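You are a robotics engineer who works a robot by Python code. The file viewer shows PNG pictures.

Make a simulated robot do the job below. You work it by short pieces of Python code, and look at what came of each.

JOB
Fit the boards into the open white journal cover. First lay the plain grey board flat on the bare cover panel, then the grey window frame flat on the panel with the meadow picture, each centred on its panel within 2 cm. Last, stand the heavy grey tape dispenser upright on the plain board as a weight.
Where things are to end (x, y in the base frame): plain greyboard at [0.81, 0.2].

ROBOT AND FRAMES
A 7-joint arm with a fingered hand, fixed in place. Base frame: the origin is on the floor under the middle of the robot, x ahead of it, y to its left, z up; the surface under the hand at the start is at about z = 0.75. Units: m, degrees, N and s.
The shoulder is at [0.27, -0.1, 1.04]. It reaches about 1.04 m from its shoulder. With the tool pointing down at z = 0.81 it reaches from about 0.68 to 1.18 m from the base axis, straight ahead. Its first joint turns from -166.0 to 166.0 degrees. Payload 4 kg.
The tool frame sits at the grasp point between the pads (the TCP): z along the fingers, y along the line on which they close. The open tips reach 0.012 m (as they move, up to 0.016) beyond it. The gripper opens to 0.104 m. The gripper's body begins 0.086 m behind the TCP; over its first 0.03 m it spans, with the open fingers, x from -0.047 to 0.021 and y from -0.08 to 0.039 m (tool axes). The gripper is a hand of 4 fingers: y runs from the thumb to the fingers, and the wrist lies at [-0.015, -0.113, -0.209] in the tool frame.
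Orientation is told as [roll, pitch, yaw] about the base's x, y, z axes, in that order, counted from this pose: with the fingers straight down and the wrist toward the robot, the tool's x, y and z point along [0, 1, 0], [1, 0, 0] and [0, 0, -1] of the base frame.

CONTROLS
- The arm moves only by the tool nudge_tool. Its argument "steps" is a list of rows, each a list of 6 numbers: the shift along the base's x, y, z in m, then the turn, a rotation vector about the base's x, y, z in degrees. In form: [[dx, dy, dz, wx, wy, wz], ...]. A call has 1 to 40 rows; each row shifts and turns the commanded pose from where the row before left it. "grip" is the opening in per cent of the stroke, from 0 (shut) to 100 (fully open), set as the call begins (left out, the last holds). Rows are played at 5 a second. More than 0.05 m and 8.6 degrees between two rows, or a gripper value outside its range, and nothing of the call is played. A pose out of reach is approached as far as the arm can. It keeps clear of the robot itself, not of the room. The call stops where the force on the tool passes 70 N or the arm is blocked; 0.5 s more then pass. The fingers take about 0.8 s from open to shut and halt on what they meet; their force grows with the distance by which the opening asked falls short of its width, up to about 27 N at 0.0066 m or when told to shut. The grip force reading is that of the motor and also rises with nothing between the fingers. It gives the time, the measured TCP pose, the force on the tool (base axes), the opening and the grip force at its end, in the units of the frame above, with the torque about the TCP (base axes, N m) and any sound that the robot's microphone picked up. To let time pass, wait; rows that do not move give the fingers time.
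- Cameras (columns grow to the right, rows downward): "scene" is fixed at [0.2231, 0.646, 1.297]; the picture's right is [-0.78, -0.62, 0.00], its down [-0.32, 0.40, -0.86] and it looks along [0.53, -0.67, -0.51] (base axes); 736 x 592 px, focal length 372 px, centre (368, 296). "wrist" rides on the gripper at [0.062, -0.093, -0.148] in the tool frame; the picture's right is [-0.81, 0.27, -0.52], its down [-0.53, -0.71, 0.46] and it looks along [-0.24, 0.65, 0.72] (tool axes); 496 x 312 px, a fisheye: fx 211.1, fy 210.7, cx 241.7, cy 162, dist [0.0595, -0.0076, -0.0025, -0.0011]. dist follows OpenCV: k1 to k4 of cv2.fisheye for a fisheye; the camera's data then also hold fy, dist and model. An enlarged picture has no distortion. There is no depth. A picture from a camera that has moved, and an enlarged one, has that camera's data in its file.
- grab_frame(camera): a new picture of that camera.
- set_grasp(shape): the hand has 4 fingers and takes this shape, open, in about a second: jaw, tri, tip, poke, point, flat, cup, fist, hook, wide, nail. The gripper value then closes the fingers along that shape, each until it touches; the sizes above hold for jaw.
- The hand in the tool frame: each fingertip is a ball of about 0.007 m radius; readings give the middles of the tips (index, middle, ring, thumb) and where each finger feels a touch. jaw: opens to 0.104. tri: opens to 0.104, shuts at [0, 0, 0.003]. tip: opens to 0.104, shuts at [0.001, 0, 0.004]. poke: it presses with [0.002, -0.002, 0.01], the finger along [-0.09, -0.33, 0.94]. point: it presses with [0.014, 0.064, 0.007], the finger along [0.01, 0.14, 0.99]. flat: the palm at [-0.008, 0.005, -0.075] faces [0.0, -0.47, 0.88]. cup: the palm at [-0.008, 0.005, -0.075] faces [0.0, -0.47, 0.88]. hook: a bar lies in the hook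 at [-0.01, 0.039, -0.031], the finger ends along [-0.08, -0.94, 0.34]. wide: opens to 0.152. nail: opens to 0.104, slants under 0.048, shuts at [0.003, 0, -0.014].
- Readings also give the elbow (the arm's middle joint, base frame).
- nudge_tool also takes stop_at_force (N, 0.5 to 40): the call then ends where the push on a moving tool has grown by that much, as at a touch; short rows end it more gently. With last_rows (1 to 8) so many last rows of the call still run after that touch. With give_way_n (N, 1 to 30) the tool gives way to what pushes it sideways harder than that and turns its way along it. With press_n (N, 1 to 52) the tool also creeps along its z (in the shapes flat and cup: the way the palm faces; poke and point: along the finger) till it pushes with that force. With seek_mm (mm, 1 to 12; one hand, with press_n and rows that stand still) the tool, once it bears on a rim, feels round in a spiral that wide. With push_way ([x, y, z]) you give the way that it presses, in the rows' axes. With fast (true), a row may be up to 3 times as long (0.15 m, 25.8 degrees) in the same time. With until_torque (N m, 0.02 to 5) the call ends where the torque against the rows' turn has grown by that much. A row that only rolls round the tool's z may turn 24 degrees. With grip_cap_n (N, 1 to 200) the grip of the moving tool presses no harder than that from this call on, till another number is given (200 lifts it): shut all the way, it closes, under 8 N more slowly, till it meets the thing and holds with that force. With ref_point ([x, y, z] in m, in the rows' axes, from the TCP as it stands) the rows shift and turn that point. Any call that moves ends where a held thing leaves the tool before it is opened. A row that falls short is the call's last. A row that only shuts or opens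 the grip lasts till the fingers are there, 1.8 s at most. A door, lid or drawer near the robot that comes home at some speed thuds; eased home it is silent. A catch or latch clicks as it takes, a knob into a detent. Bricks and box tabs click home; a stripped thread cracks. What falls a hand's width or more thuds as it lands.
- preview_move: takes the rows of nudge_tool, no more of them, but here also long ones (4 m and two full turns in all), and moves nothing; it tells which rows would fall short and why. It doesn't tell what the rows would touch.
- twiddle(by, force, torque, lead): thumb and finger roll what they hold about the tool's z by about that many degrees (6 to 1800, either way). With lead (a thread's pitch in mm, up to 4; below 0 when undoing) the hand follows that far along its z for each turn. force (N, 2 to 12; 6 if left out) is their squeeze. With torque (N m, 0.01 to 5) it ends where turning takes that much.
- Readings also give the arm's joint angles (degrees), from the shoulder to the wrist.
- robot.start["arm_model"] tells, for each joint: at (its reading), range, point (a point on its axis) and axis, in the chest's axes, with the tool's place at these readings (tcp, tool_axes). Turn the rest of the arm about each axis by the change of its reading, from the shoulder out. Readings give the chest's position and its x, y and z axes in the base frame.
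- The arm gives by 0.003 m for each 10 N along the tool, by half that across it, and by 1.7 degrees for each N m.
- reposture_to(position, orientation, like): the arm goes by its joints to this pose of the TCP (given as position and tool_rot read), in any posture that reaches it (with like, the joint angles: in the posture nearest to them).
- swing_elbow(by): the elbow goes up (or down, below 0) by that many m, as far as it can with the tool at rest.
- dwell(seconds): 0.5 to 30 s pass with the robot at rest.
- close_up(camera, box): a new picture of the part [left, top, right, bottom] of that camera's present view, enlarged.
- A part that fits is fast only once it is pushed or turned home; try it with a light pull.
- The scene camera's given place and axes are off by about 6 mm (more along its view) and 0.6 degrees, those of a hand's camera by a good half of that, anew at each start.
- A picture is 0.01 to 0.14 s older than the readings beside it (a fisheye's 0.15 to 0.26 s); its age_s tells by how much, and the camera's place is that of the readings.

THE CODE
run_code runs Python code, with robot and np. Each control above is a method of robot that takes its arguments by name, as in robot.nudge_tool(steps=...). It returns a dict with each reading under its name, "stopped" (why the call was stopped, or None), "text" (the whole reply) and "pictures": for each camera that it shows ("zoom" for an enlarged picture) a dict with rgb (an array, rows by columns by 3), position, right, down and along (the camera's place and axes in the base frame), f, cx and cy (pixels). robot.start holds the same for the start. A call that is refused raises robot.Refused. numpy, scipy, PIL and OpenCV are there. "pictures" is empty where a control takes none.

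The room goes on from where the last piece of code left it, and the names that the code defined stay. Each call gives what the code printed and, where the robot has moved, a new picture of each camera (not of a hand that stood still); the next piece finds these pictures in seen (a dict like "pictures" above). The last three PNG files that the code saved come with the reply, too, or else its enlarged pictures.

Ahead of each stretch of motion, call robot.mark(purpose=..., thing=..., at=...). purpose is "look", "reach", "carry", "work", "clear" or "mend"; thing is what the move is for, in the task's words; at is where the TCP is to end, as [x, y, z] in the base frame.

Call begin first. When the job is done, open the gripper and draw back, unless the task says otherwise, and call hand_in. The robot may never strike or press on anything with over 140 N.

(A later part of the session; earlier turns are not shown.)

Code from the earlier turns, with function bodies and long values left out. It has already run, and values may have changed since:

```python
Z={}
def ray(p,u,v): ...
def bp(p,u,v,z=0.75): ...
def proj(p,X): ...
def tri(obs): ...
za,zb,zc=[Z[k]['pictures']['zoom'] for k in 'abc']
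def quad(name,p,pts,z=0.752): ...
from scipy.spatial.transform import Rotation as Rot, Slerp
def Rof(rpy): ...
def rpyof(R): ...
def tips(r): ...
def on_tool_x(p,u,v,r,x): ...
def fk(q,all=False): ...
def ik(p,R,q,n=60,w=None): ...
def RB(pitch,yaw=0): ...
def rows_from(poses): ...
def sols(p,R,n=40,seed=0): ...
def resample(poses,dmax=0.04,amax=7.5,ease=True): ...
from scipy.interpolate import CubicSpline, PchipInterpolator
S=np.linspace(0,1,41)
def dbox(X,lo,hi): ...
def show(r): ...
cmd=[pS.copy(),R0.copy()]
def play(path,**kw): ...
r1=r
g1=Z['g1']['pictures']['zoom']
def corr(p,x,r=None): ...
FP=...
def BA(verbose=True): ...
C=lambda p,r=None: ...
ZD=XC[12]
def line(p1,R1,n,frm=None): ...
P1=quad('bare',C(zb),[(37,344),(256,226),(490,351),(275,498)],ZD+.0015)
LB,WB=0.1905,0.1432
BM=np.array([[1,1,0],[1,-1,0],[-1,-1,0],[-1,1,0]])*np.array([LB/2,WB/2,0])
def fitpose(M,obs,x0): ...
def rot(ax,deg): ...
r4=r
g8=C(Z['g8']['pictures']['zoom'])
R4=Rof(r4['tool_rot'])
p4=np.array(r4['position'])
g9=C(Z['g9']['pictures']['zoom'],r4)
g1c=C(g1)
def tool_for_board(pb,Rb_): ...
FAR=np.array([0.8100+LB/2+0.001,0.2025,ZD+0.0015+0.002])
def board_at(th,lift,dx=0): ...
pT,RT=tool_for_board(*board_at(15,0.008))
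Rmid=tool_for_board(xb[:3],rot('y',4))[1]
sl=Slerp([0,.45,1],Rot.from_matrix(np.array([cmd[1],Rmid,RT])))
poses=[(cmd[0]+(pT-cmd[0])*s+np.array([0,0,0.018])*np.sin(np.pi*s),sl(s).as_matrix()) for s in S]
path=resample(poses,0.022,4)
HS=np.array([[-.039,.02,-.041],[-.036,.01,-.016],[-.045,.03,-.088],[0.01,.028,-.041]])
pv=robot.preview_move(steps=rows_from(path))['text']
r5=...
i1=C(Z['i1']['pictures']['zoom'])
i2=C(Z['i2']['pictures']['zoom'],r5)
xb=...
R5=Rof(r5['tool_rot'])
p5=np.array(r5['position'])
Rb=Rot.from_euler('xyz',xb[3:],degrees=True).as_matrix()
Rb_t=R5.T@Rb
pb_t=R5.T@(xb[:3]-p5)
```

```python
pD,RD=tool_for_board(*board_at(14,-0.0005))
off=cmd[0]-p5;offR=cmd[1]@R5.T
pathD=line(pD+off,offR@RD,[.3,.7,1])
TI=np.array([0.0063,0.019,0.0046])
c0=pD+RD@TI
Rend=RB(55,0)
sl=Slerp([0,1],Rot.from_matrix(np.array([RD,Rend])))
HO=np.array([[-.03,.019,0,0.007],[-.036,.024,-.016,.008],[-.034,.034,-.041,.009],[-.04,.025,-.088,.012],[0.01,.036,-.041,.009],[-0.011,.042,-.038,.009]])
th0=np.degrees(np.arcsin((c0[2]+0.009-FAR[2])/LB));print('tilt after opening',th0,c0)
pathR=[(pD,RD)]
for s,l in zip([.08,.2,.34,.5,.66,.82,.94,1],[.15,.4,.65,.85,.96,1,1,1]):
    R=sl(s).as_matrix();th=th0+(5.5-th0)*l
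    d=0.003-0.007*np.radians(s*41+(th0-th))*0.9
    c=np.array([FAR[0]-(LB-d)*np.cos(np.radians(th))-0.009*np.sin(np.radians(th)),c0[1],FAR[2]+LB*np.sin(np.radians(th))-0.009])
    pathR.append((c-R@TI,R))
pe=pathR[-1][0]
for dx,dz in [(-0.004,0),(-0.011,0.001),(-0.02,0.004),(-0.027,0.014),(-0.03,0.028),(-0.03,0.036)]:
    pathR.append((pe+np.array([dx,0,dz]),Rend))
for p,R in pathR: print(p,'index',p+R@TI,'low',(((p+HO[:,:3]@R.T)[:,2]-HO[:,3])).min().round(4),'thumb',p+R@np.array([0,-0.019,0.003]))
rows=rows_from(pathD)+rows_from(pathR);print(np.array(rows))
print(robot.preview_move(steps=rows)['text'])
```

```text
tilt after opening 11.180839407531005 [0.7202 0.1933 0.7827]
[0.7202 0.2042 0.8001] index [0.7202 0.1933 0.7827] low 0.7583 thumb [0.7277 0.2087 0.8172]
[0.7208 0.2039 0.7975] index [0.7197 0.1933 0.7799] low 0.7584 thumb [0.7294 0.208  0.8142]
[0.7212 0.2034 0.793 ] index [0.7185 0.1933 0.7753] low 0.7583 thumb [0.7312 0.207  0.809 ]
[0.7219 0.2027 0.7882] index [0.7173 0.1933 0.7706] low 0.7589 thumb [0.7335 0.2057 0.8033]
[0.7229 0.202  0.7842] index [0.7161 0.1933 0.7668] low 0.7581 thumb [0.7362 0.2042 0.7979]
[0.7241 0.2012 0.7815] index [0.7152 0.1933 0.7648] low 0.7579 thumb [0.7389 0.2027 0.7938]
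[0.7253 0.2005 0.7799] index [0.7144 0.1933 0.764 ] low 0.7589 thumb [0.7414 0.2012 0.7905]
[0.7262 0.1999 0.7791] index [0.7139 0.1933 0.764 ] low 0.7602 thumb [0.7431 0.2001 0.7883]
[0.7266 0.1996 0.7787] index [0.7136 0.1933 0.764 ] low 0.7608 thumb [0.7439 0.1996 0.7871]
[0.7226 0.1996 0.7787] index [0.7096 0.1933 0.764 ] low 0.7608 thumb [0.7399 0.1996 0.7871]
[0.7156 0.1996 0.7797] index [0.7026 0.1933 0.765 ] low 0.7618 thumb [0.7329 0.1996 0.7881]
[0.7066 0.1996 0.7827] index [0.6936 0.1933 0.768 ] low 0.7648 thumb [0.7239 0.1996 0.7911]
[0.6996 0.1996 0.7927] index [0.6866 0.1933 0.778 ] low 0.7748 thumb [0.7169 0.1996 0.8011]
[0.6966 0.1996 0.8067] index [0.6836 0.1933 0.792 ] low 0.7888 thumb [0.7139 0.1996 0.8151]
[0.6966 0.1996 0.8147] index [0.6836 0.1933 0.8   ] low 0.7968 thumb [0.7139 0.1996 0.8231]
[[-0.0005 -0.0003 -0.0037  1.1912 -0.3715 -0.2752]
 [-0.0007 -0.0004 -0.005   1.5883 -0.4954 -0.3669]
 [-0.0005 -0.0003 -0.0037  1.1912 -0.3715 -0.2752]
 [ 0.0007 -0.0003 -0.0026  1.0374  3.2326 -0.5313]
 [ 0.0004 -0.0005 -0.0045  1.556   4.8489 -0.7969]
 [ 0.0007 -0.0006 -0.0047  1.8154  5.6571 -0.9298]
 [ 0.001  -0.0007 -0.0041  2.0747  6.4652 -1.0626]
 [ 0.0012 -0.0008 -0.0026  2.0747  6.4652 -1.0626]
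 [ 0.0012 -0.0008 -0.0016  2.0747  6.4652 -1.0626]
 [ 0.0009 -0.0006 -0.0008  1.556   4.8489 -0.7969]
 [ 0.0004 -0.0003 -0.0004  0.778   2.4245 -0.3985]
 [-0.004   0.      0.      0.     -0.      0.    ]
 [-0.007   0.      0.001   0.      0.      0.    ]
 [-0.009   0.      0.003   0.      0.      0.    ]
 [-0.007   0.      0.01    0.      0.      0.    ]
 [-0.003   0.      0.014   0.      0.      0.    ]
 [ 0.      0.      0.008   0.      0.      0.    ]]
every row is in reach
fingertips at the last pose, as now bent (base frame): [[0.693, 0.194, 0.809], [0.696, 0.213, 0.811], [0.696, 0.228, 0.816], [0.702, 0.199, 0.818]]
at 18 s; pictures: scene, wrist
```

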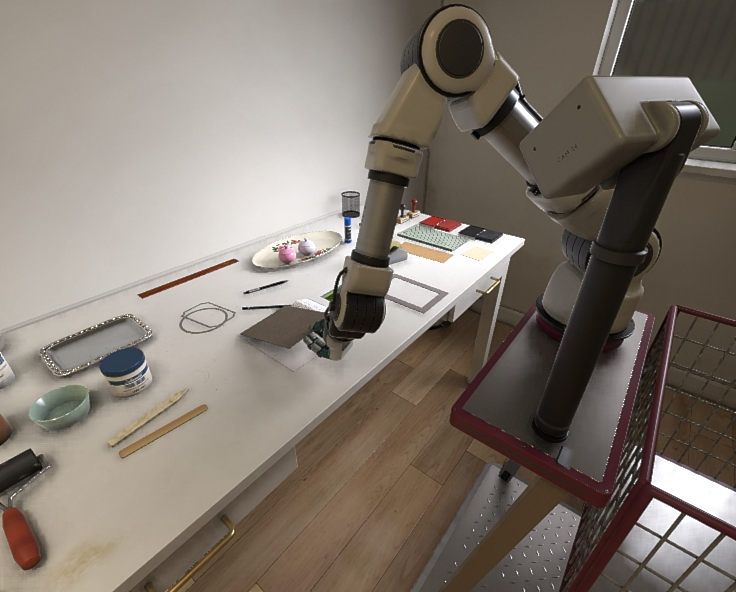

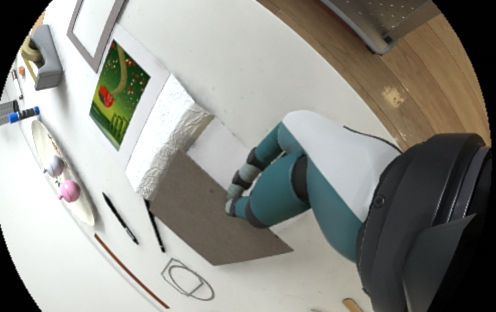

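```python
robot.mark(purpose='carry',thing='plain grey board',at=pathR[8][0].tolist())
r=play(pathD);r6=r
if r['stopped'] is None:
    pr=[(p+off,offR@R) for p,R in pathR]
    r=play(pr[:9],grip=22);r7=r
Z['j1']=robot.close_up(camera='scene',box=[225,285,385,410])
Z['j2']=robot.close_up(camera='wrist',box=[150,125,320,290])
```

```text
{'stopped': None, 't': 18.6, 'position': [0.7189, 0.2036, 0.8016], 'tool_rot': [44.8, 69.8, -135.4], 'force': [-0.5, -0.6, 0.3], 'ft_torque': [0.01, 0.07, -0.02], 'width': 0.0, 'grasp_force': 26.7, 'fingertips': [[0.006, 0.006, 0.0031], [-0.0072, 0.0033, 0.0042], [-0.0271, -0.0001, -0.0003], [0.0002, -0.0059, 0.0034]], 'joint angles': [-38.1, 45.8, 16.9, 122.9, -99.9, 48.5, -44.1], 'elbow': [0.5215, 0.1108, 1.3073]}
touch [[0.0073, 0.0029, 0.003], [-0.0054, -0.0004, 0.0041], [-0.0259, -0.005, 0.0012], [-0.0007, -0.0011, 0.0026]]
joints allow a turn about the tool's z of [60.0, -190.0]
{'stopped': None, 't': 20.8, 'position': [0.7251, 0.2009, 0.7807], 'tool_rot': [-0.1, 35.0, 179.9], 'force': [0.1, -0.3, 0.2], 'ft_torque': [-0.01, 0.03, -0.02], 'width': 0.0218, 'grasp_force': 0.0, 'fingertips': [[0.0061, 0.0194, 0.0034], [-0.011, 0.0192, 0.0029], [-0.0284, 0.0187, 0.0], [0.0009, -0.02, 0.0031]], 'joint angles': [-5.9, 50.5, 41.3, 109.0, -48.1, 41.2, -104.2], 'elbow': [0.6104, -0.0384, 1.2885]}
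joints allow a turn about the tool's z of [360.0, -200.0]
at 21 s; pictures: scene, wrist, 048_zoom.png, 049_zoom.png
```

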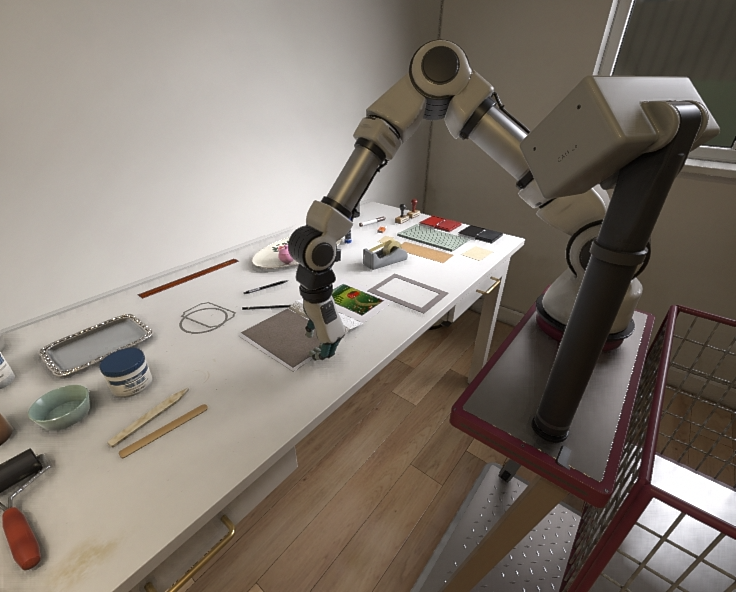

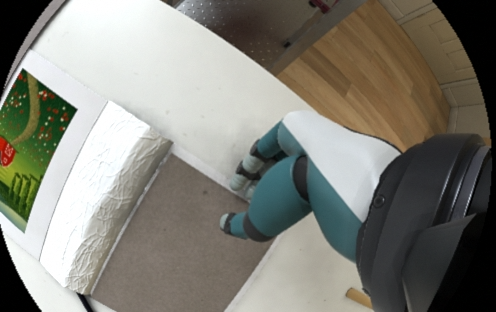

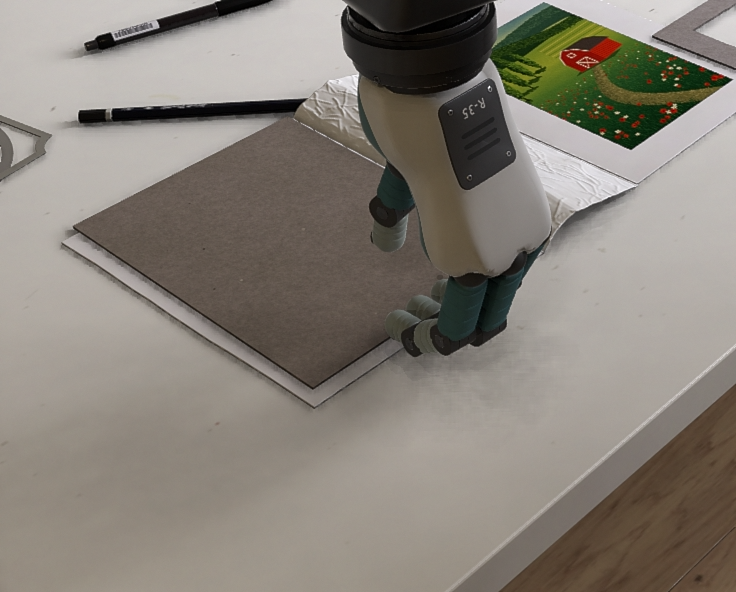

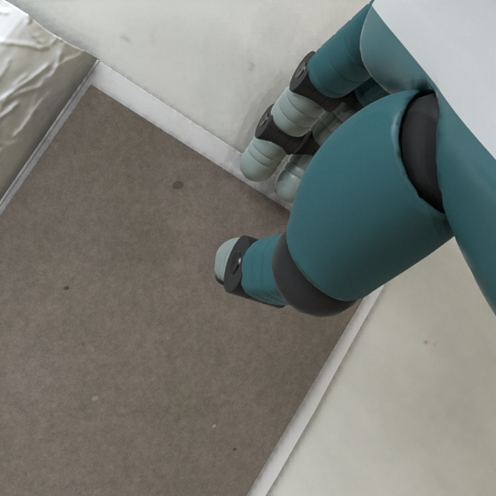

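```python
j1=C(Z['j1']['pictures']['zoom']);j2=C(Z['j2']['pictures']['zoom'],r7)
zt=ZD+0.0035
print('board',bp(j1,73,226,zt),bp(j1,293,116,zt),bp(j1,314,387,zt),'wrist',bp(j2,91,85,zt))
print('panel',bp(j1,62,243,ZD+.0015),bp(j1,314,407,ZD+.0015),'wrist',bp(j2,99,62,ZD+.0015))
Z['k1']=robot.close_up(camera='scene',box=[358,255,454,332])
Z['k2']=robot.close_up(camera='scene',box=[300,268,396,345])
Z['k3']=robot.close_up(camera='wrist',box=[0,20,150,290])
```

```text
board [0.9132 0.2694 0.7548] [0.9067 0.1244 0.7548] [0.7207 0.2726 0.7548] wrist [0.7191 0.1263 0.7548]
panel [0.9075 0.2804 0.7528] [0.7123 0.2803 0.7528] wrist [0.7104 0.124  0.7528]
at 21 s; pictures: 051_zoom.png, 052_zoom.png, 053_zoom.png
```

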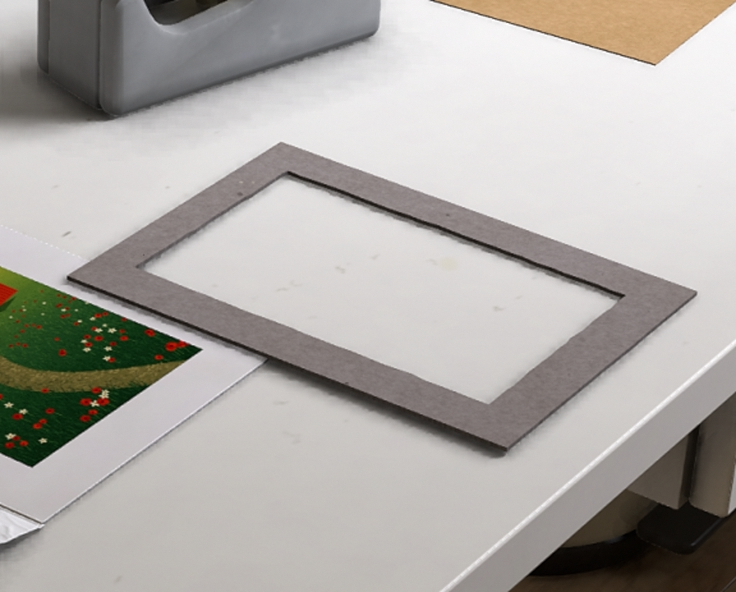

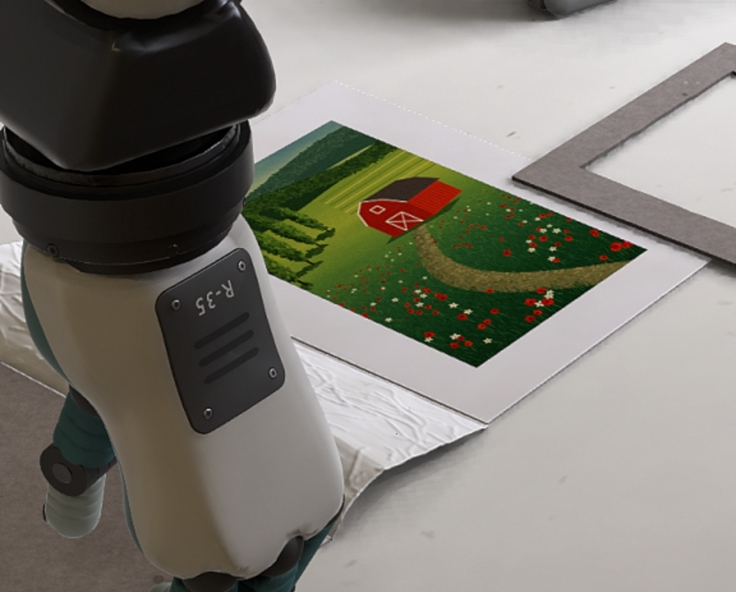

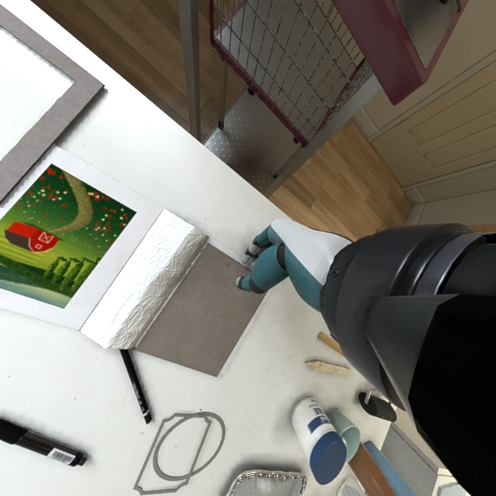

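```python
zz=lambda k:Z[k]['pictures']['zoom']
FP['f1'][1].extend([(zz('k1'),None,(66,277)),(zz('i3'),r5,(361,450)),(zz('i4'),r5,(241,301))])
FP['f2'][1].extend([(zz('k1'),None,(281,142)),(zz('i3'),r5,(258,349)),(zz('i4'),r5,(110,171))])
FP['f3'][1].extend([(zz('k1'),None,(697,291)),(zz('i3'),r5,(252,36))])
FP['f4'][1].extend([(zz('k1'),None,(506,448)),(zz('i3'),r5,(406,192)),(zz('k3'),r7,(103,84))])
FP['p1'][1].extend([(zz('i4'),r5,(311,466)),(zz('k3'),r7,(65,309))])
FP['p2'][1].extend([(zz('i4'),r5,(233,389)),(zz('k2'),None,(332,121))])
FP['p3'][1].extend([(zz('i4'),r5,(269,222)),(zz('k3'),r7,(52,163)),(zz('k2'),None,(646,249))])
FP['p4'][1].extend([(zz('i4'),r5,(371,325)),(zz('k3'),r7,(137,209)),(zz('k2'),None,(477,367))])
FP['c2']=(0.0015,[(zb,None,(490,351)),(zz('i2'),r5,(252,6)),(zz('j2'),r7,(99,62))])
FP['m4']=(0.0015,[(zb,None,(579,287)),(zz('i4'),r5,(411,321)),(zz('k3'),r7,(162,209)),(zz('k2'),None,(487,424))])
FP['m2']=(0.0015,[(zz('k2'),None,(336,81)),(zz('i4'),r5,(214,383))])
FP['m1']=(0.0015,[(zb,None,(338,181)),(zz('k3'),r7,(79,330))])
XC=BA();ZD=XC[12]
k1=C(zz('k1'))
Fo=np.array([bp(k1,*uv,ZD+h) for uv,h in [((66,277),.0035),((281,142),.002),((697,291),.002),((506,448),.0035)]])
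Fi=np.array([bp(k1,*uv,ZD+h) for uv,h in [((136,266),.0033),((288,171),.0022),((625,295),.0022),((489,403),.0033)]])
print(Fo,Fo.mean(0));print(Fi,Fi.mean(0))
band=(Fo[1]+Fo[2]+Fi[1]+Fi[2])/4;print('band',band)
pH=np.array([band[0],band[1],0.815]);RH=Rof([0,0,90])
p0=cmd[0].copy()
key=PchipInterpolator([0,.07,.18,.4,.75,1],np.array([p0,p0+[-0.006,-0.002,0.02],p0+[-0.012,-0.035,0.058],[0.71,0.06,0.865],[0.712,-0.13,0.852],pH]))
sl=Slerp([0,.07,1],Rot.from_matrix(np.array([cmd[1],cmd[1],RH])))
path=resample([(key(s),sl(s).as_matrix()) for s in np.linspace(0,1,101)],0.04,7.5)
q=np.array(r7['joint angles'])
for p,R in path:
    q,e=ik(p,R,q);print(p,q.round(0),round(e,4),((p+HO[:,:3]@R.T)[:,2]-HO[:,3]).min().round(3))
print(robot.preview_move(steps=rows_from(path))['text'])
```

```text
scene [ 0.0026  0.0039 -0.0021] [-0.5132  0.8225  0.1717] wrist [ 0.0006  0.0014 -0.0025] [ 0.0294 -0.2211 -0.0694] desk 0.7506849272628998 +- 0.00047126333789331796
[ 0.5  0.8 -0.4 -1.   1.6  0.3  0.2  0.5 -0.8  0.1 -0.6 -0.2  0.2  0.9 -0.  -0.4 -0.3 -0.4  0.1  0.5  0.2  0.   1.6  0.5 -0.8 -0.7 -0.1 -0.5  0.3 -0.4  0.1
  0.1 -0.3  0.8 -0.3  0.1 -0.1 -0.8 -0.8  0.3 -0.2 -0.9 -0.7  0.7 -0.6 -0.9 -0.5  0.9 -1.1 -0.4  0.4 -0.4 -0.1 -0.6  1.  -0.  -0.4  1.4  0.5  0.7  0.6  0.2
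  0.6  0.3 -0.1 -0.2  0.3  0.1 -0.1  0.6  0.2  0.3 -0.3 -0.1 -0.3  0.3 -1.   0.1 -0.4 -0.6 -0.5 -0.3  0.1 -0.4 -0.8 -0.6 -0.3 -1.5  1.4 -0.1 -0.3  0.  -0.6
 -0.1  0.6  0.2 -1.1 -0.6  0.3  0.1  1.3  1.8  1.4 -0.  -0.2  0.2  0.1 -0.2  0.5  1.2  0.3  0.6  0.2  0.1  0.2  0.4  0.  -0.4 -0.3 -0.2  0.7  0.  -0.   2.7
  0.7 -0.7 -0.1 -0.4  0.2  0.6 -0.1 -0.5 -0.4  0.2  0.1  0.2  1.4 -0.2  0.3 -1.1  0.5  0.9 -1.8  1.8  0.1 -0.4  0.3  0.1]
b0 [0.7662 0.4373] [0.0013 0.0008]
b1 [0.762  0.2954] [0.0013 0.0007]
b2 [0.5733 0.2979] [0.0009 0.0006]
c3 [0.7115 0.2808] [0.0012 0.0007]
c0 [0.905  0.2815] [0.0018 0.001 ]
f1 [ 0.8045 -0.0826] [0.0007 0.0006]
f2 [ 0.8083 -0.2287] [0.0006 0.0005]
f3 [ 0.6177 -0.2303] [0.0005 0.0008]
f4 [ 0.616  -0.0889] [0.0005 0.0006]
p1 [0.8873 0.0246] [0.0009 0.0007]
p2 [ 0.888  -0.0735] [0.0009 0.0008]
p3 [ 0.7363 -0.0759] [0.0005 0.0005]
p4 [0.735  0.0223] [0.0006 0.0005]
c2 [0.7104 0.1246] [0.0006 0.0006]
m4 [0.7113 0.0462] [0.0006 0.0006]
m2 [ 0.908  -0.0989] [0.0012 0.0012]
m1 [0.9066 0.053 ] [0.001 0.001]
[[ 0.805  -0.0822  0.7542]
 [ 0.8086 -0.2288  0.7527]
 [ 0.6174 -0.2309  0.7527]
 [ 0.6154 -0.0888  0.7542]] [ 0.7116 -0.1577  0.7534]
[[ 0.7901 -0.1063  0.754 ]
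 [ 0.7914 -0.2093  0.7529]
 [ 0.6367 -0.2101  0.7529]
 [ 0.6353 -0.1101  0.754 ]] [ 0.7134 -0.1589  0.7534]
band [ 0.7135 -0.2198  0.7528]
[0.7275 0.1993 0.7795] [  -6.   51.   41.  109.  -49.   41. -104.] 0.0 0.762
[0.7234 0.1984 0.792 ] [  -5.   49.   42.  110.  -48.   42. -104.] 0.0 0.774
[0.7191 0.1906 0.8131] [  -3.   47.   44.  111.  -44.   42. -104.] 0.0 0.796
[0.7157 0.1657 0.8367] [   3.   44.   47.  113.  -39.   42. -104.] 0.0 0.821
[0.7132 0.1376 0.8496] [   9.   42.   49.  115.  -35.   42. -104.] 0.0 0.836
[0.7111 0.1041 0.8596] [  16.   41.   51.  117.  -30.   41. -105.] 0.0 0.847
[0.7101 0.0687 0.8647] [  23.   40.   53.  119.  -26.   40. -106.] 0.0 0.853
[0.7101 0.0327 0.8646] [  29.   40.   54.  120.  -23.   40. -107.] 0.0 0.855
[ 0.7104 -0.005   0.8632] [  36.   41.   55.  121.  -20.   40. -109.] 0.0 0.854
[ 0.7108 -0.0426  0.8609] [  42.   42.   55.  121.  -18.   40. -110.] 0.0 0.853
[ 0.7113 -0.0801  0.8578] [  47.   43.   55.  120.  -15.   41. -112.] 0.0 0.85
[ 0.7118 -0.1154  0.854 ] [  52.   45.   54.  119.  -13.   42. -112.] 0.0 0.847
[ 0.7122 -0.1453  0.8491] [  56.   46.   54.  118.  -11.   43. -112.] 0.0 0.842
[ 0.7126 -0.1722  0.8406] [  59.   48.   52.  116.   -9.   44. -111.] 0.0 0.834
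[ 0.7131 -0.1965  0.8293] [  61.   50.   51.  114.   -7.   44. -110.] 0.0 0.823
[ 0.7134 -0.2128  0.8197] [  63.   52.   50.  113.   -6.   44. -109.] 0.0 0.813
[ 0.7135 -0.2198  0.815 ] [  63.   53.   49.  112.   -5.   44. -109.] 0.0001 0.808
every row is in reach
fingertips at the last pose, as now bent (base frame): [[0.706, -0.2, 0.812], [0.723, -0.2, 0.812], [0.74, -0.2, 0.816], [0.712, -0.239, 0.813]]
at 21 s; pictures: scene, wrist
```

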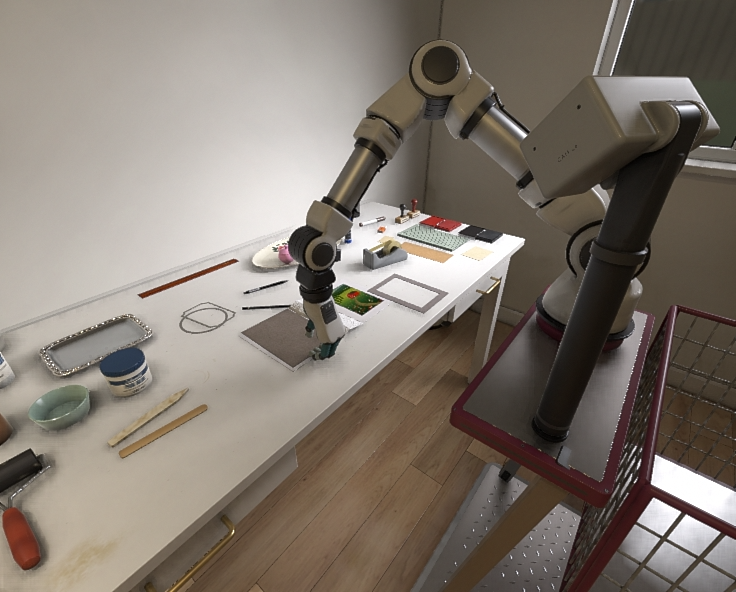

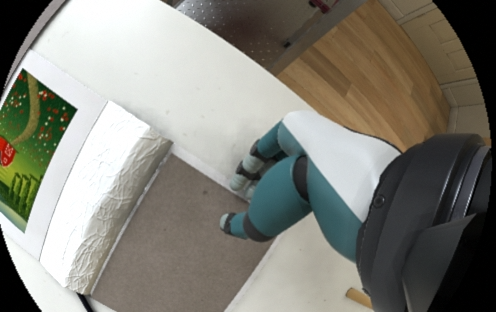

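```python
pH=np.array([band[0]+0.002,band[1],0.780]);RH=Rof([0,0,90.6])
key=PchipInterpolator([0,.07,.18,.4,.75,1],np.array([p0,p0+[-0.006,-0.002,0.02],p0+[-0.012,-0.035,0.058],[0.71,0.06,0.855],[0.713,-0.14,0.835],pH]))
sl=Slerp([0,.07,.9,1],Rot.from_matrix(np.array([cmd[1],cmd[1],RH,RH])))
pa=resample([(key(s),sl(s).as_matrix()) for s in np.linspace(0,.18,30)],0.03,7.5)
pb=resample([(key(s),sl(s).as_matrix()) for s in np.linspace(.18,1,80)],0.04,7.5)
pv=robot.preview_move(steps=rows_from(pa)+rows_from(pb))['text'];print(pv)
if pv.startswith('every row'):
    robot.mark(purpose='clear',thing='plain grey board',at=pa[-1][0].tolist())
    r=play(pa)
    robot.mark(purpose='reach',thing='grey window frame',at=pH.tolist())
    r=robot.set_grasp(shape='nail');show(r)
    r=play(pb,grip=31);r8=r
    Z['l1']=robot.close_up(camera='scene',box=[362,240,462,322])
    Z['l2']=robot.close_up(camera='wrist',box=[170,130,300,260])
    Z['l3']=robot.close_up(camera='scene',box=[230,270,400,385])
```

```text
every row is in reach
fingertips at the last pose, as now bent (base frame): [[0.708, -0.2, 0.777], [0.725, -0.2, 0.777], [0.742, -0.2, 0.781], [0.715, -0.239, 0.778]]
{'stopped': None, 't': 22.2, 'position': [0.7134, 0.1648, 0.8379], 'tool_rot': [-3.9, 31.3, 166.4], 'force': [0.7, 0.6, 0.8], 'ft_torque': [-0.01, -0.03, -0.03], 'width': 0.0218, 'grasp_force': 0.0, 'fingertips': [[0.0061, 0.0194, 0.0034], [-0.011, 0.0192, 0.0029], [-0.0284, 0.0187, 0.0], [0.0009, -0.02, 0.0031]], 'joint angles': [3.7, 43.7, 47.4, 113.1, -37.7, 42.1, -103.5], 'elbow': [0.5867, -0.0897, 1.3271]}
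joints allow a turn about the tool's z of [360.0, -140.0]
{'stopped': None, 't': 23.1, 'position': [0.7137, 0.1652, 0.8393], 'tool_rot': [-3.9, 31.2, 166.5], 'force': [0.2, 1.0, -0.5], 'ft_torque': [-0.01, -0.03, 0.03], 'width': 0.098, 'grasp_force': 0.0, 'fingertips': [[-0.0002, 0.0579, 0.0017], [-0.01, -0.005, -0.0429], [-0.0251, -0.0077, -0.0514], [0.0005, -0.0577, 0.0023]], 'joint angles': [3.7, 43.6, 47.5, 113.2, -37.7, 42.2, -103.5], 'elbow': [0.5835, -0.0894, 1.3278]}
{'stopped': None, 't': 26.4, 'position': [0.7138, -0.2205, 0.7802], 'tool_rot': [0.3, -0.1, 90.6], 'force': [-0.8, -0.2, 0.5], 'ft_torque': [0.01, 0.02, -0.01], 'width': 0.0318, 'grasp_force': 0.1, 'fingertips': [[0.0023, 0.0228, -0.0144], [-0.0091, -0.0041, -0.0469], [-0.0247, -0.0073, -0.0561], [0.0022, -0.0241, -0.0151]], 'joint angles': [62.3, 56.5, 47.8, 111.6, -7.9, 41.8, -108.3], 'elbow': [0.4658, -0.4115, 1.2534]}
joints allow a turn about the tool's z of [360.0, -140.0]
at 26 s; pictures: scene, wrist, 060_zoom.png, 061_zoom.png, 062_zoom.png
```

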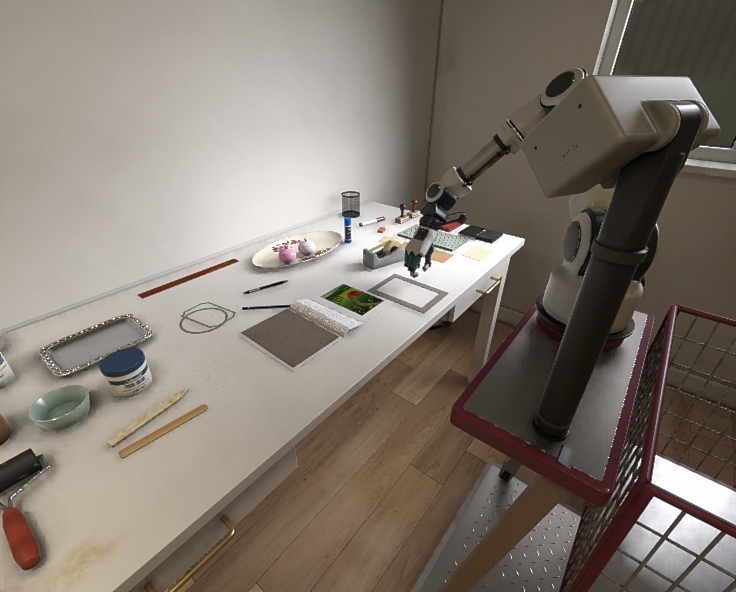

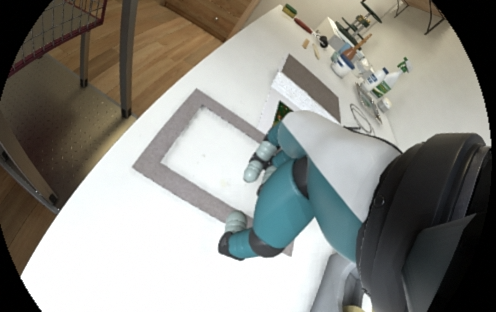

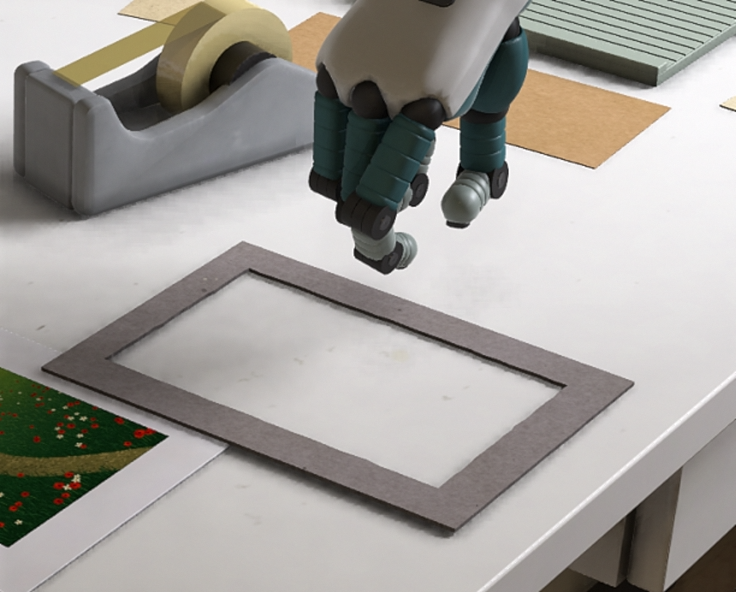

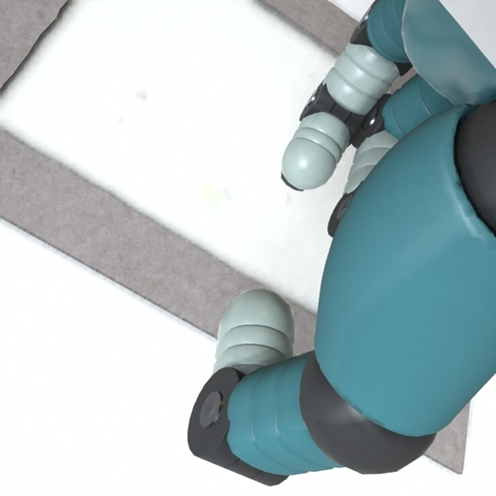

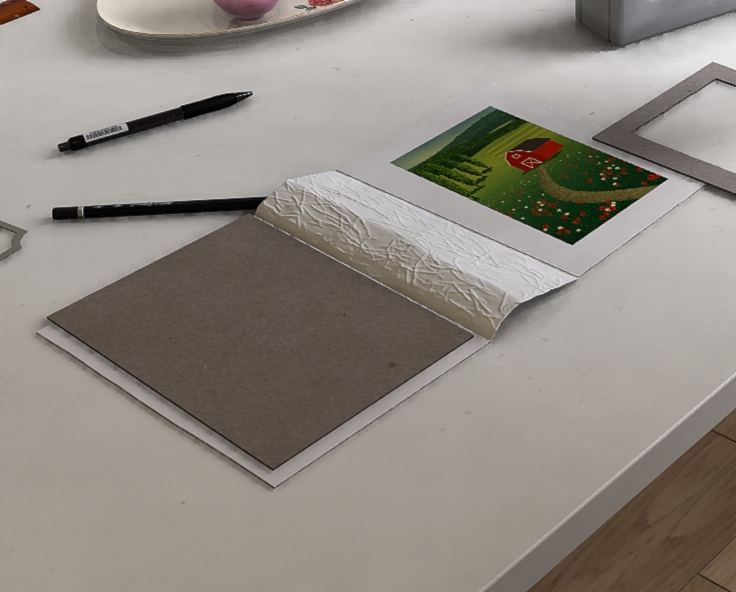

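```python
l1=C(zz('l1'));l2=C(zz('l2'),r8);l3=C(zz('l3'))
print('tips',tips(r8)[[0,3]],proj(l2,tips(r8)[[0,3]]),proj(l1,tips(r8)[[0,3]]))
print('inner',bp(l2,0,128,ZD+.0022),bp(l2,250,277,ZD+.0022),'outer',bp(l2,0,216,ZD+.002),bp(l2,217,334,ZD+.002),bp(l2,463,474,ZD+.002))
print('scene inner',bp(l1,250,268,ZD+.0022),bp(l1,567,385,ZD+.0022),'outer',bp(l1,243,240,ZD+.002),bp(l1,634,382,ZD+.002))
Bn=quad('board',l3,[(48,317),(252,213),(474,334),(274,469)],ZD+.0035)
P1=quad('bare',l3,[(37,334),(256,215),(490,341),(275,487)],ZD+.0015)
PIC=quad('pic',l3,[(391,163),(490,106),(668,179),(573,245)],ZD+.0015)
```

```text
tips [[ 0.7113 -0.1977  0.7947]
 [ 0.7119 -0.2446  0.7953]] [[313.5169 172.9472]
 [262.1849 339.5492]] [[400.6873 247.6362]
 [459.9622 206.2749]]
inner [ 0.6403 -0.209   0.7529] [ 0.7208 -0.2087  0.7529] outer [ 0.6528 -0.2301  0.7527] [ 0.7175 -0.2287  0.7527] [ 0.8065 -0.2285  0.7527]
scene inner [ 0.7915 -0.2099  0.7529] [ 0.6367 -0.2104  0.7529] outer [ 0.8092 -0.2298  0.7527] [ 0.6173 -0.2304  0.7527]
board
[[0.9113 0.2691 0.7542]
 [0.9068 0.1252 0.7542]
 [0.7188 0.1284 0.7542]
 [0.7201 0.2729 0.7542]]
 centre [0.8143 0.1989 0.7542] sides [0.144, 0.188, 0.1444, 0.1912] ang [-91.8, 179.0, 89.5, -1.1]
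bare
[[0.9051 0.2809 0.7522]
 [0.9057 0.1232 0.7522]
 [0.7096 0.1255 0.7522]
 [0.7118 0.2798 0.7522]]
 centre [0.8081 0.2024 0.7522] sides [0.1578, 0.1961, 0.1543, 0.1933] ang [-89.8, 179.3, 89.2, 0.3]
pic
[[ 0.8865  0.0251  0.7522]
 [ 0.8887 -0.0738  0.7522]
 [ 0.7363 -0.0758  0.7522]
 [ 0.7348  0.0227  0.7522]]
 centre [ 0.8116 -0.0255  0.7522] sides [0.099, 0.1525, 0.0985, 0.1517] ang [-88.7, -179.3, 90.9, 0.9]
at 26 s; pictures: none, as the robot has not moved
```

```python
pN=cmd[0]+np.array([0.0005,0.001,0]);pN[2]=0.7505
robot.mark(purpose='reach',thing='grey window frame',at=[float(pN[0]),float(pN[1]),0.745])
r=play(line(pN,cmd[1],[.25,.6,.88,1]))
r=robot.nudge_tool(steps=[[0]*6]*6,press_n=3);show(r);r9=r
Z['m1']=robot.close_up(camera='scene',box=[385,255,450,308])
Z['m2']=robot.close_up(camera='wrist',box=[190,140,300,250])
```

```text
{'stopped': None, 't': 27.7, 'position': [0.7136, -0.2196, 0.7519], 'tool_rot': [0.3, 0.0, 90.6], 'force': [-0.2, -0.2, -0.3], 'ft_torque': [0.0, 0.02, -0.04], 'width': 0.0318, 'grasp_force': 0.0, 'fingertips': [[0.0023, 0.0228, -0.0144], [-0.0091, -0.0041, -0.0469], [-0.0247, -0.0073, -0.0561], [0.0022, -0.0241, -0.0151]], 'joint angles': [61.1, 59.5, 45.8, 111.0, -9.4, 39.6, -108.9], 'elbow': [0.4788, -0.4168, 1.2314]}
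joints allow a turn about the tool's z of [360.0, -140.0]
{'stopped': None, 't': 29.1, 'position': [0.7146, -0.2164, 0.7448], 'tool_rot': [0.3, 0.0, 90.6], 'force': [0.3, 0.2, -0.2], 'ft_torque': [-0.02, 0.01, 0.01], 'width': 0.0318, 'grasp_force': 0.0, 'fingertips': [[0.0023, 0.0228, -0.0144], [-0.0091, -0.0041, -0.0469], [-0.0247, -0.0073, -0.0561], [0.0022, -0.0241, -0.0151]], 'joint angles': [60.8, 60.0, 45.5, 110.9, -9.6, 39.1, -108.9], 'elbow': [0.4799, -0.4199, 1.2284]}
mean force [-0.06, 0.01, 0.0]
joints allow a turn about the tool's z of [360.0, -140.0]
at 29 s; pictures: scene, wrist, 066_zoom.png, 067_zoom.png
```

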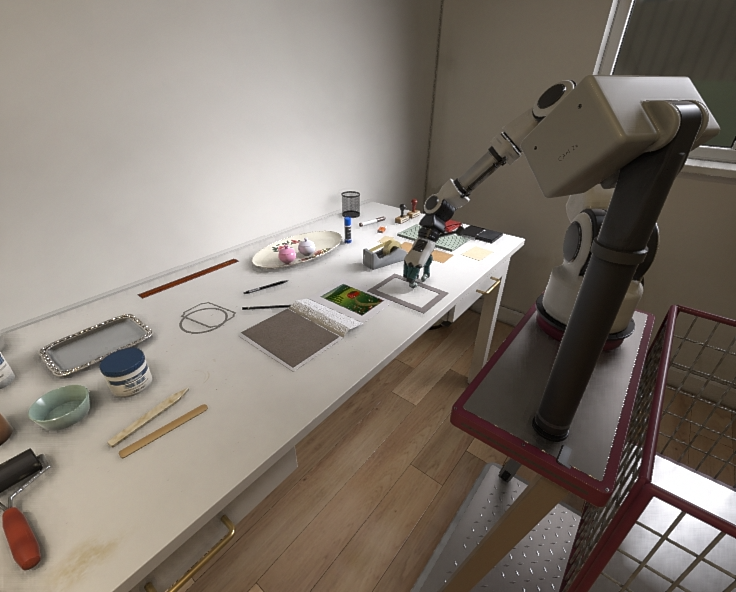

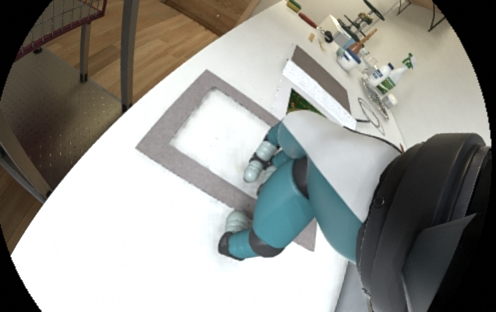

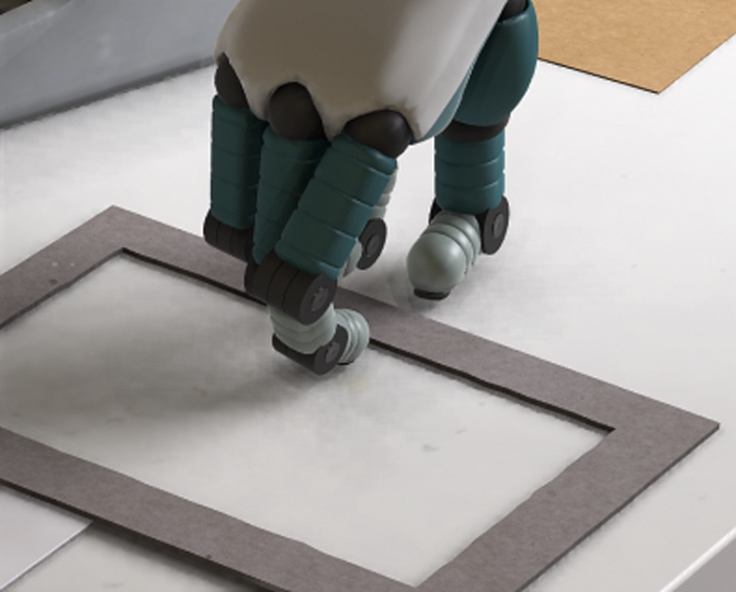

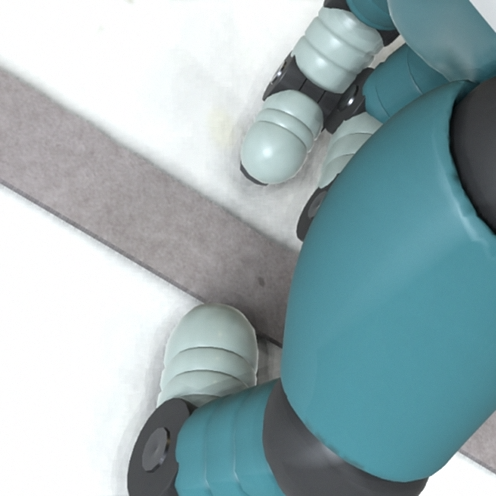

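```python
r=robot.nudge_tool(steps=[[0,-0.0015,0,0,0,0],[0,-0.0012,0,0,0,0]]+[[0]*6]*5,press_n=3,push_way=[0,0,-1]);show(r);r10=r
Z['m3']=robot.close_up(camera='scene',box=[385,255,450,308])
Z['m4']=robot.close_up(camera='wrist',box=[190,140,300,250])
```

```text
{'stopped': None, 't': 30.9, 'position': [0.7149, -0.2217, 0.7422], 'tool_rot': [0.3, -0.1, 90.6], 'force': [-0.1, 0.6, 4.9], 'ft_torque': [0.05, 0.02, 0.02], 'width': 0.0321, 'grasp_force': 0.1, 'fingertips': [[0.0023, 0.0228, -0.0144], [-0.0091, -0.0041, -0.0469], [-0.0247, -0.0073, -0.0561], [0.0022, -0.0241, -0.0151]], 'joint angles': [60.9, 60.5, 45.3, 110.4, -9.8, 39.4, -109.2], 'elbow': [0.4806, -0.4217, 1.2249]}
mean force [-0.44, -0.08, 1.99]
touch [[0.0062, 0.019, -0.0068], None, None, [0.001, -0.0243, -0.0076]]
joints allow a turn about the tool's z of [360.0, -140.0]
at 31 s; pictures: scene, wrist, 070_zoom.png, 071_zoom.png
```

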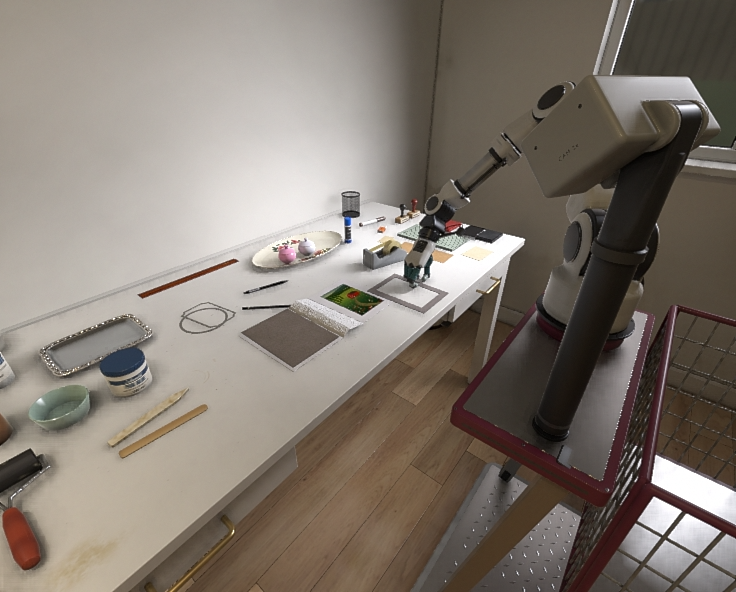

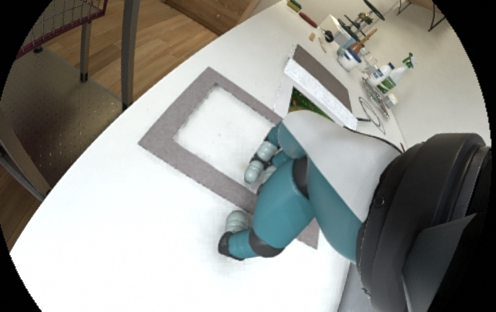

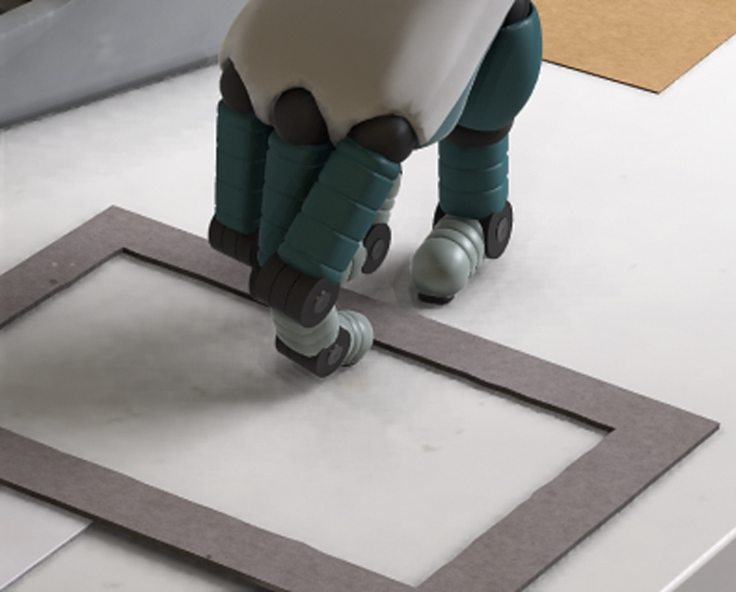

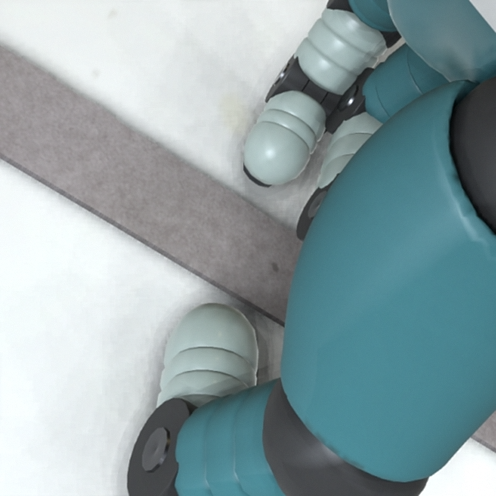

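```python
r=robot.nudge_tool(steps=[[0]*6]*6,grip=0,grip_cap_n=5,press_n=3,push_way=[0,0,-1]);show(r);r11=r
Z['m5']=robot.close_up(camera='scene',box=[360,250,455,325])
Z['m6']=robot.close_up(camera='wrist',box=[190,140,300,250])
```

```text
{'stopped': None, 't': 32.6, 'position': [0.7151, -0.2206, 0.7429], 'tool_rot': [0.3, 0.0, 90.6], 'force': [0.8, -0.1, 3.8], 'ft_torque': [0.01, -0.04, 0.01], 'width': 0.0143, 'grasp_force': 5.2, 'fingertips': [[0.0041, 0.014, -0.0131], [-0.0091, -0.0043, -0.0522], [-0.0259, -0.0073, -0.0599], [0.0027, -0.0168, -0.0148]], 'joint angles': [60.9, 60.4, 45.3, 110.4, -9.8, 39.3, -109.2], 'elbow': [0.4809, -0.42, 1.2255]}
mean force [0.26, 0.78, 3.35]
touch [[0.001, 0.0101, -0.0067], None, None, [-0.0016, -0.0118, -0.0068]]
joints allow a turn about the tool's z of [360.0, -140.0]
at 33 s; pictures: scene, wrist, 074_zoom.png, 075_zoom.png
```

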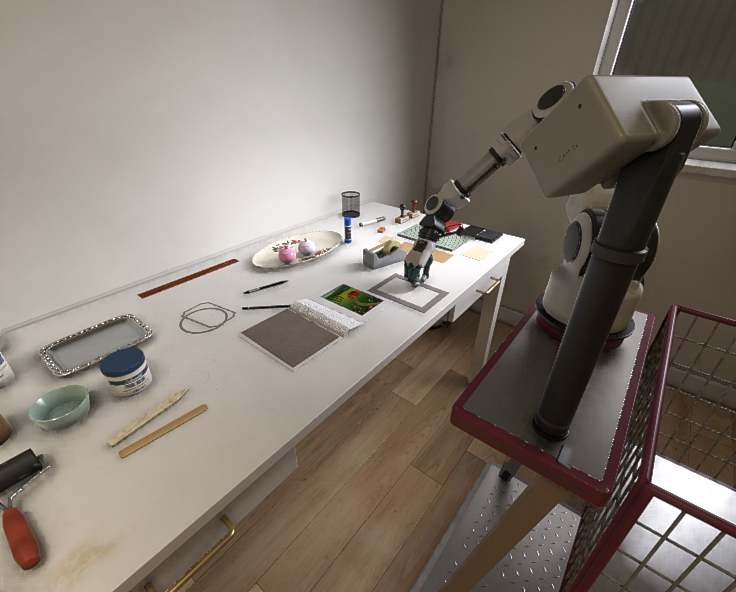

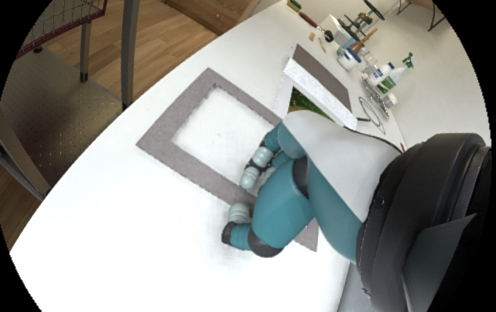

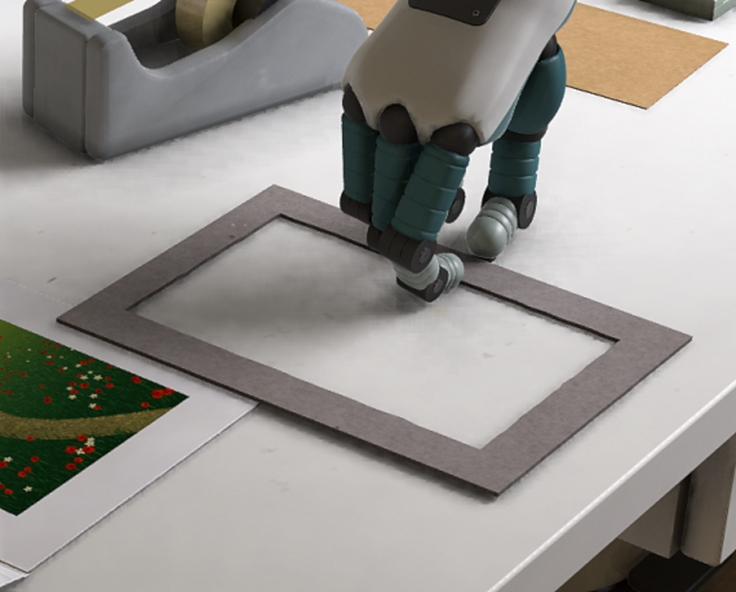

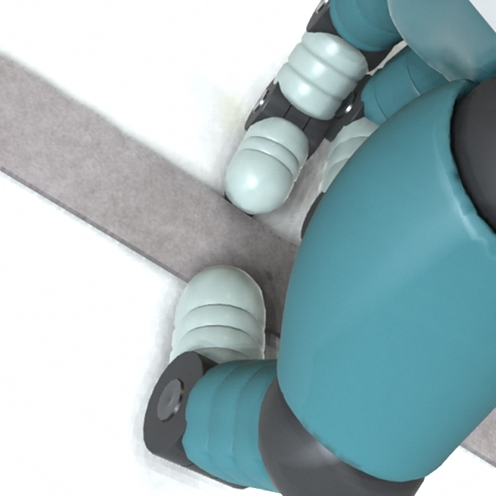

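```python
cmd[0]=np.array(r11['position']);cmd[1]=Rof(r11['tool_rot'])
pL=cmd[0]+[0,0,0.02]
robot.mark(purpose='carry',thing='grey window frame',at=pL.tolist())
r=play(line(pL,cmd[1],[.15,.45,.8,1]));r12=r
Z['n1']=robot.close_up(camera='scene',box=[360,250,455,325])
Z['n2']=robot.close_up(camera='wrist',box=[120,55,330,265])
```

```text
{'stopped': None, 't': 33.9, 'position': [0.714, -0.2218, 0.7625], 'tool_rot': [0.3, 0.0, 90.6], 'force': [-0.4, 0.3, 0.0], 'ft_torque': [-0.01, -0.02, -0.01], 'width': 0.0134, 'grasp_force': 5.4, 'fingertips': [[0.0023, 0.0143, -0.0134], [-0.0094, -0.0027, -0.0569], [-0.0251, -0.0046, -0.0643], [0.0027, -0.0168, -0.0148]], 'joint angles': [61.6, 58.4, 46.6, 111.1, -9.0, 40.6, -108.7], 'elbow': [0.4771, -0.4153, 1.2434]}
touch [[-0.0006, 0.009, -0.0065], None, None, [-0.0009, -0.0093, -0.0072]]
joints allow a turn about the tool's z of [360.0, -140.0]
at 34 s; pictures: scene, wrist, 078_zoom.png, 079_zoom.png
```

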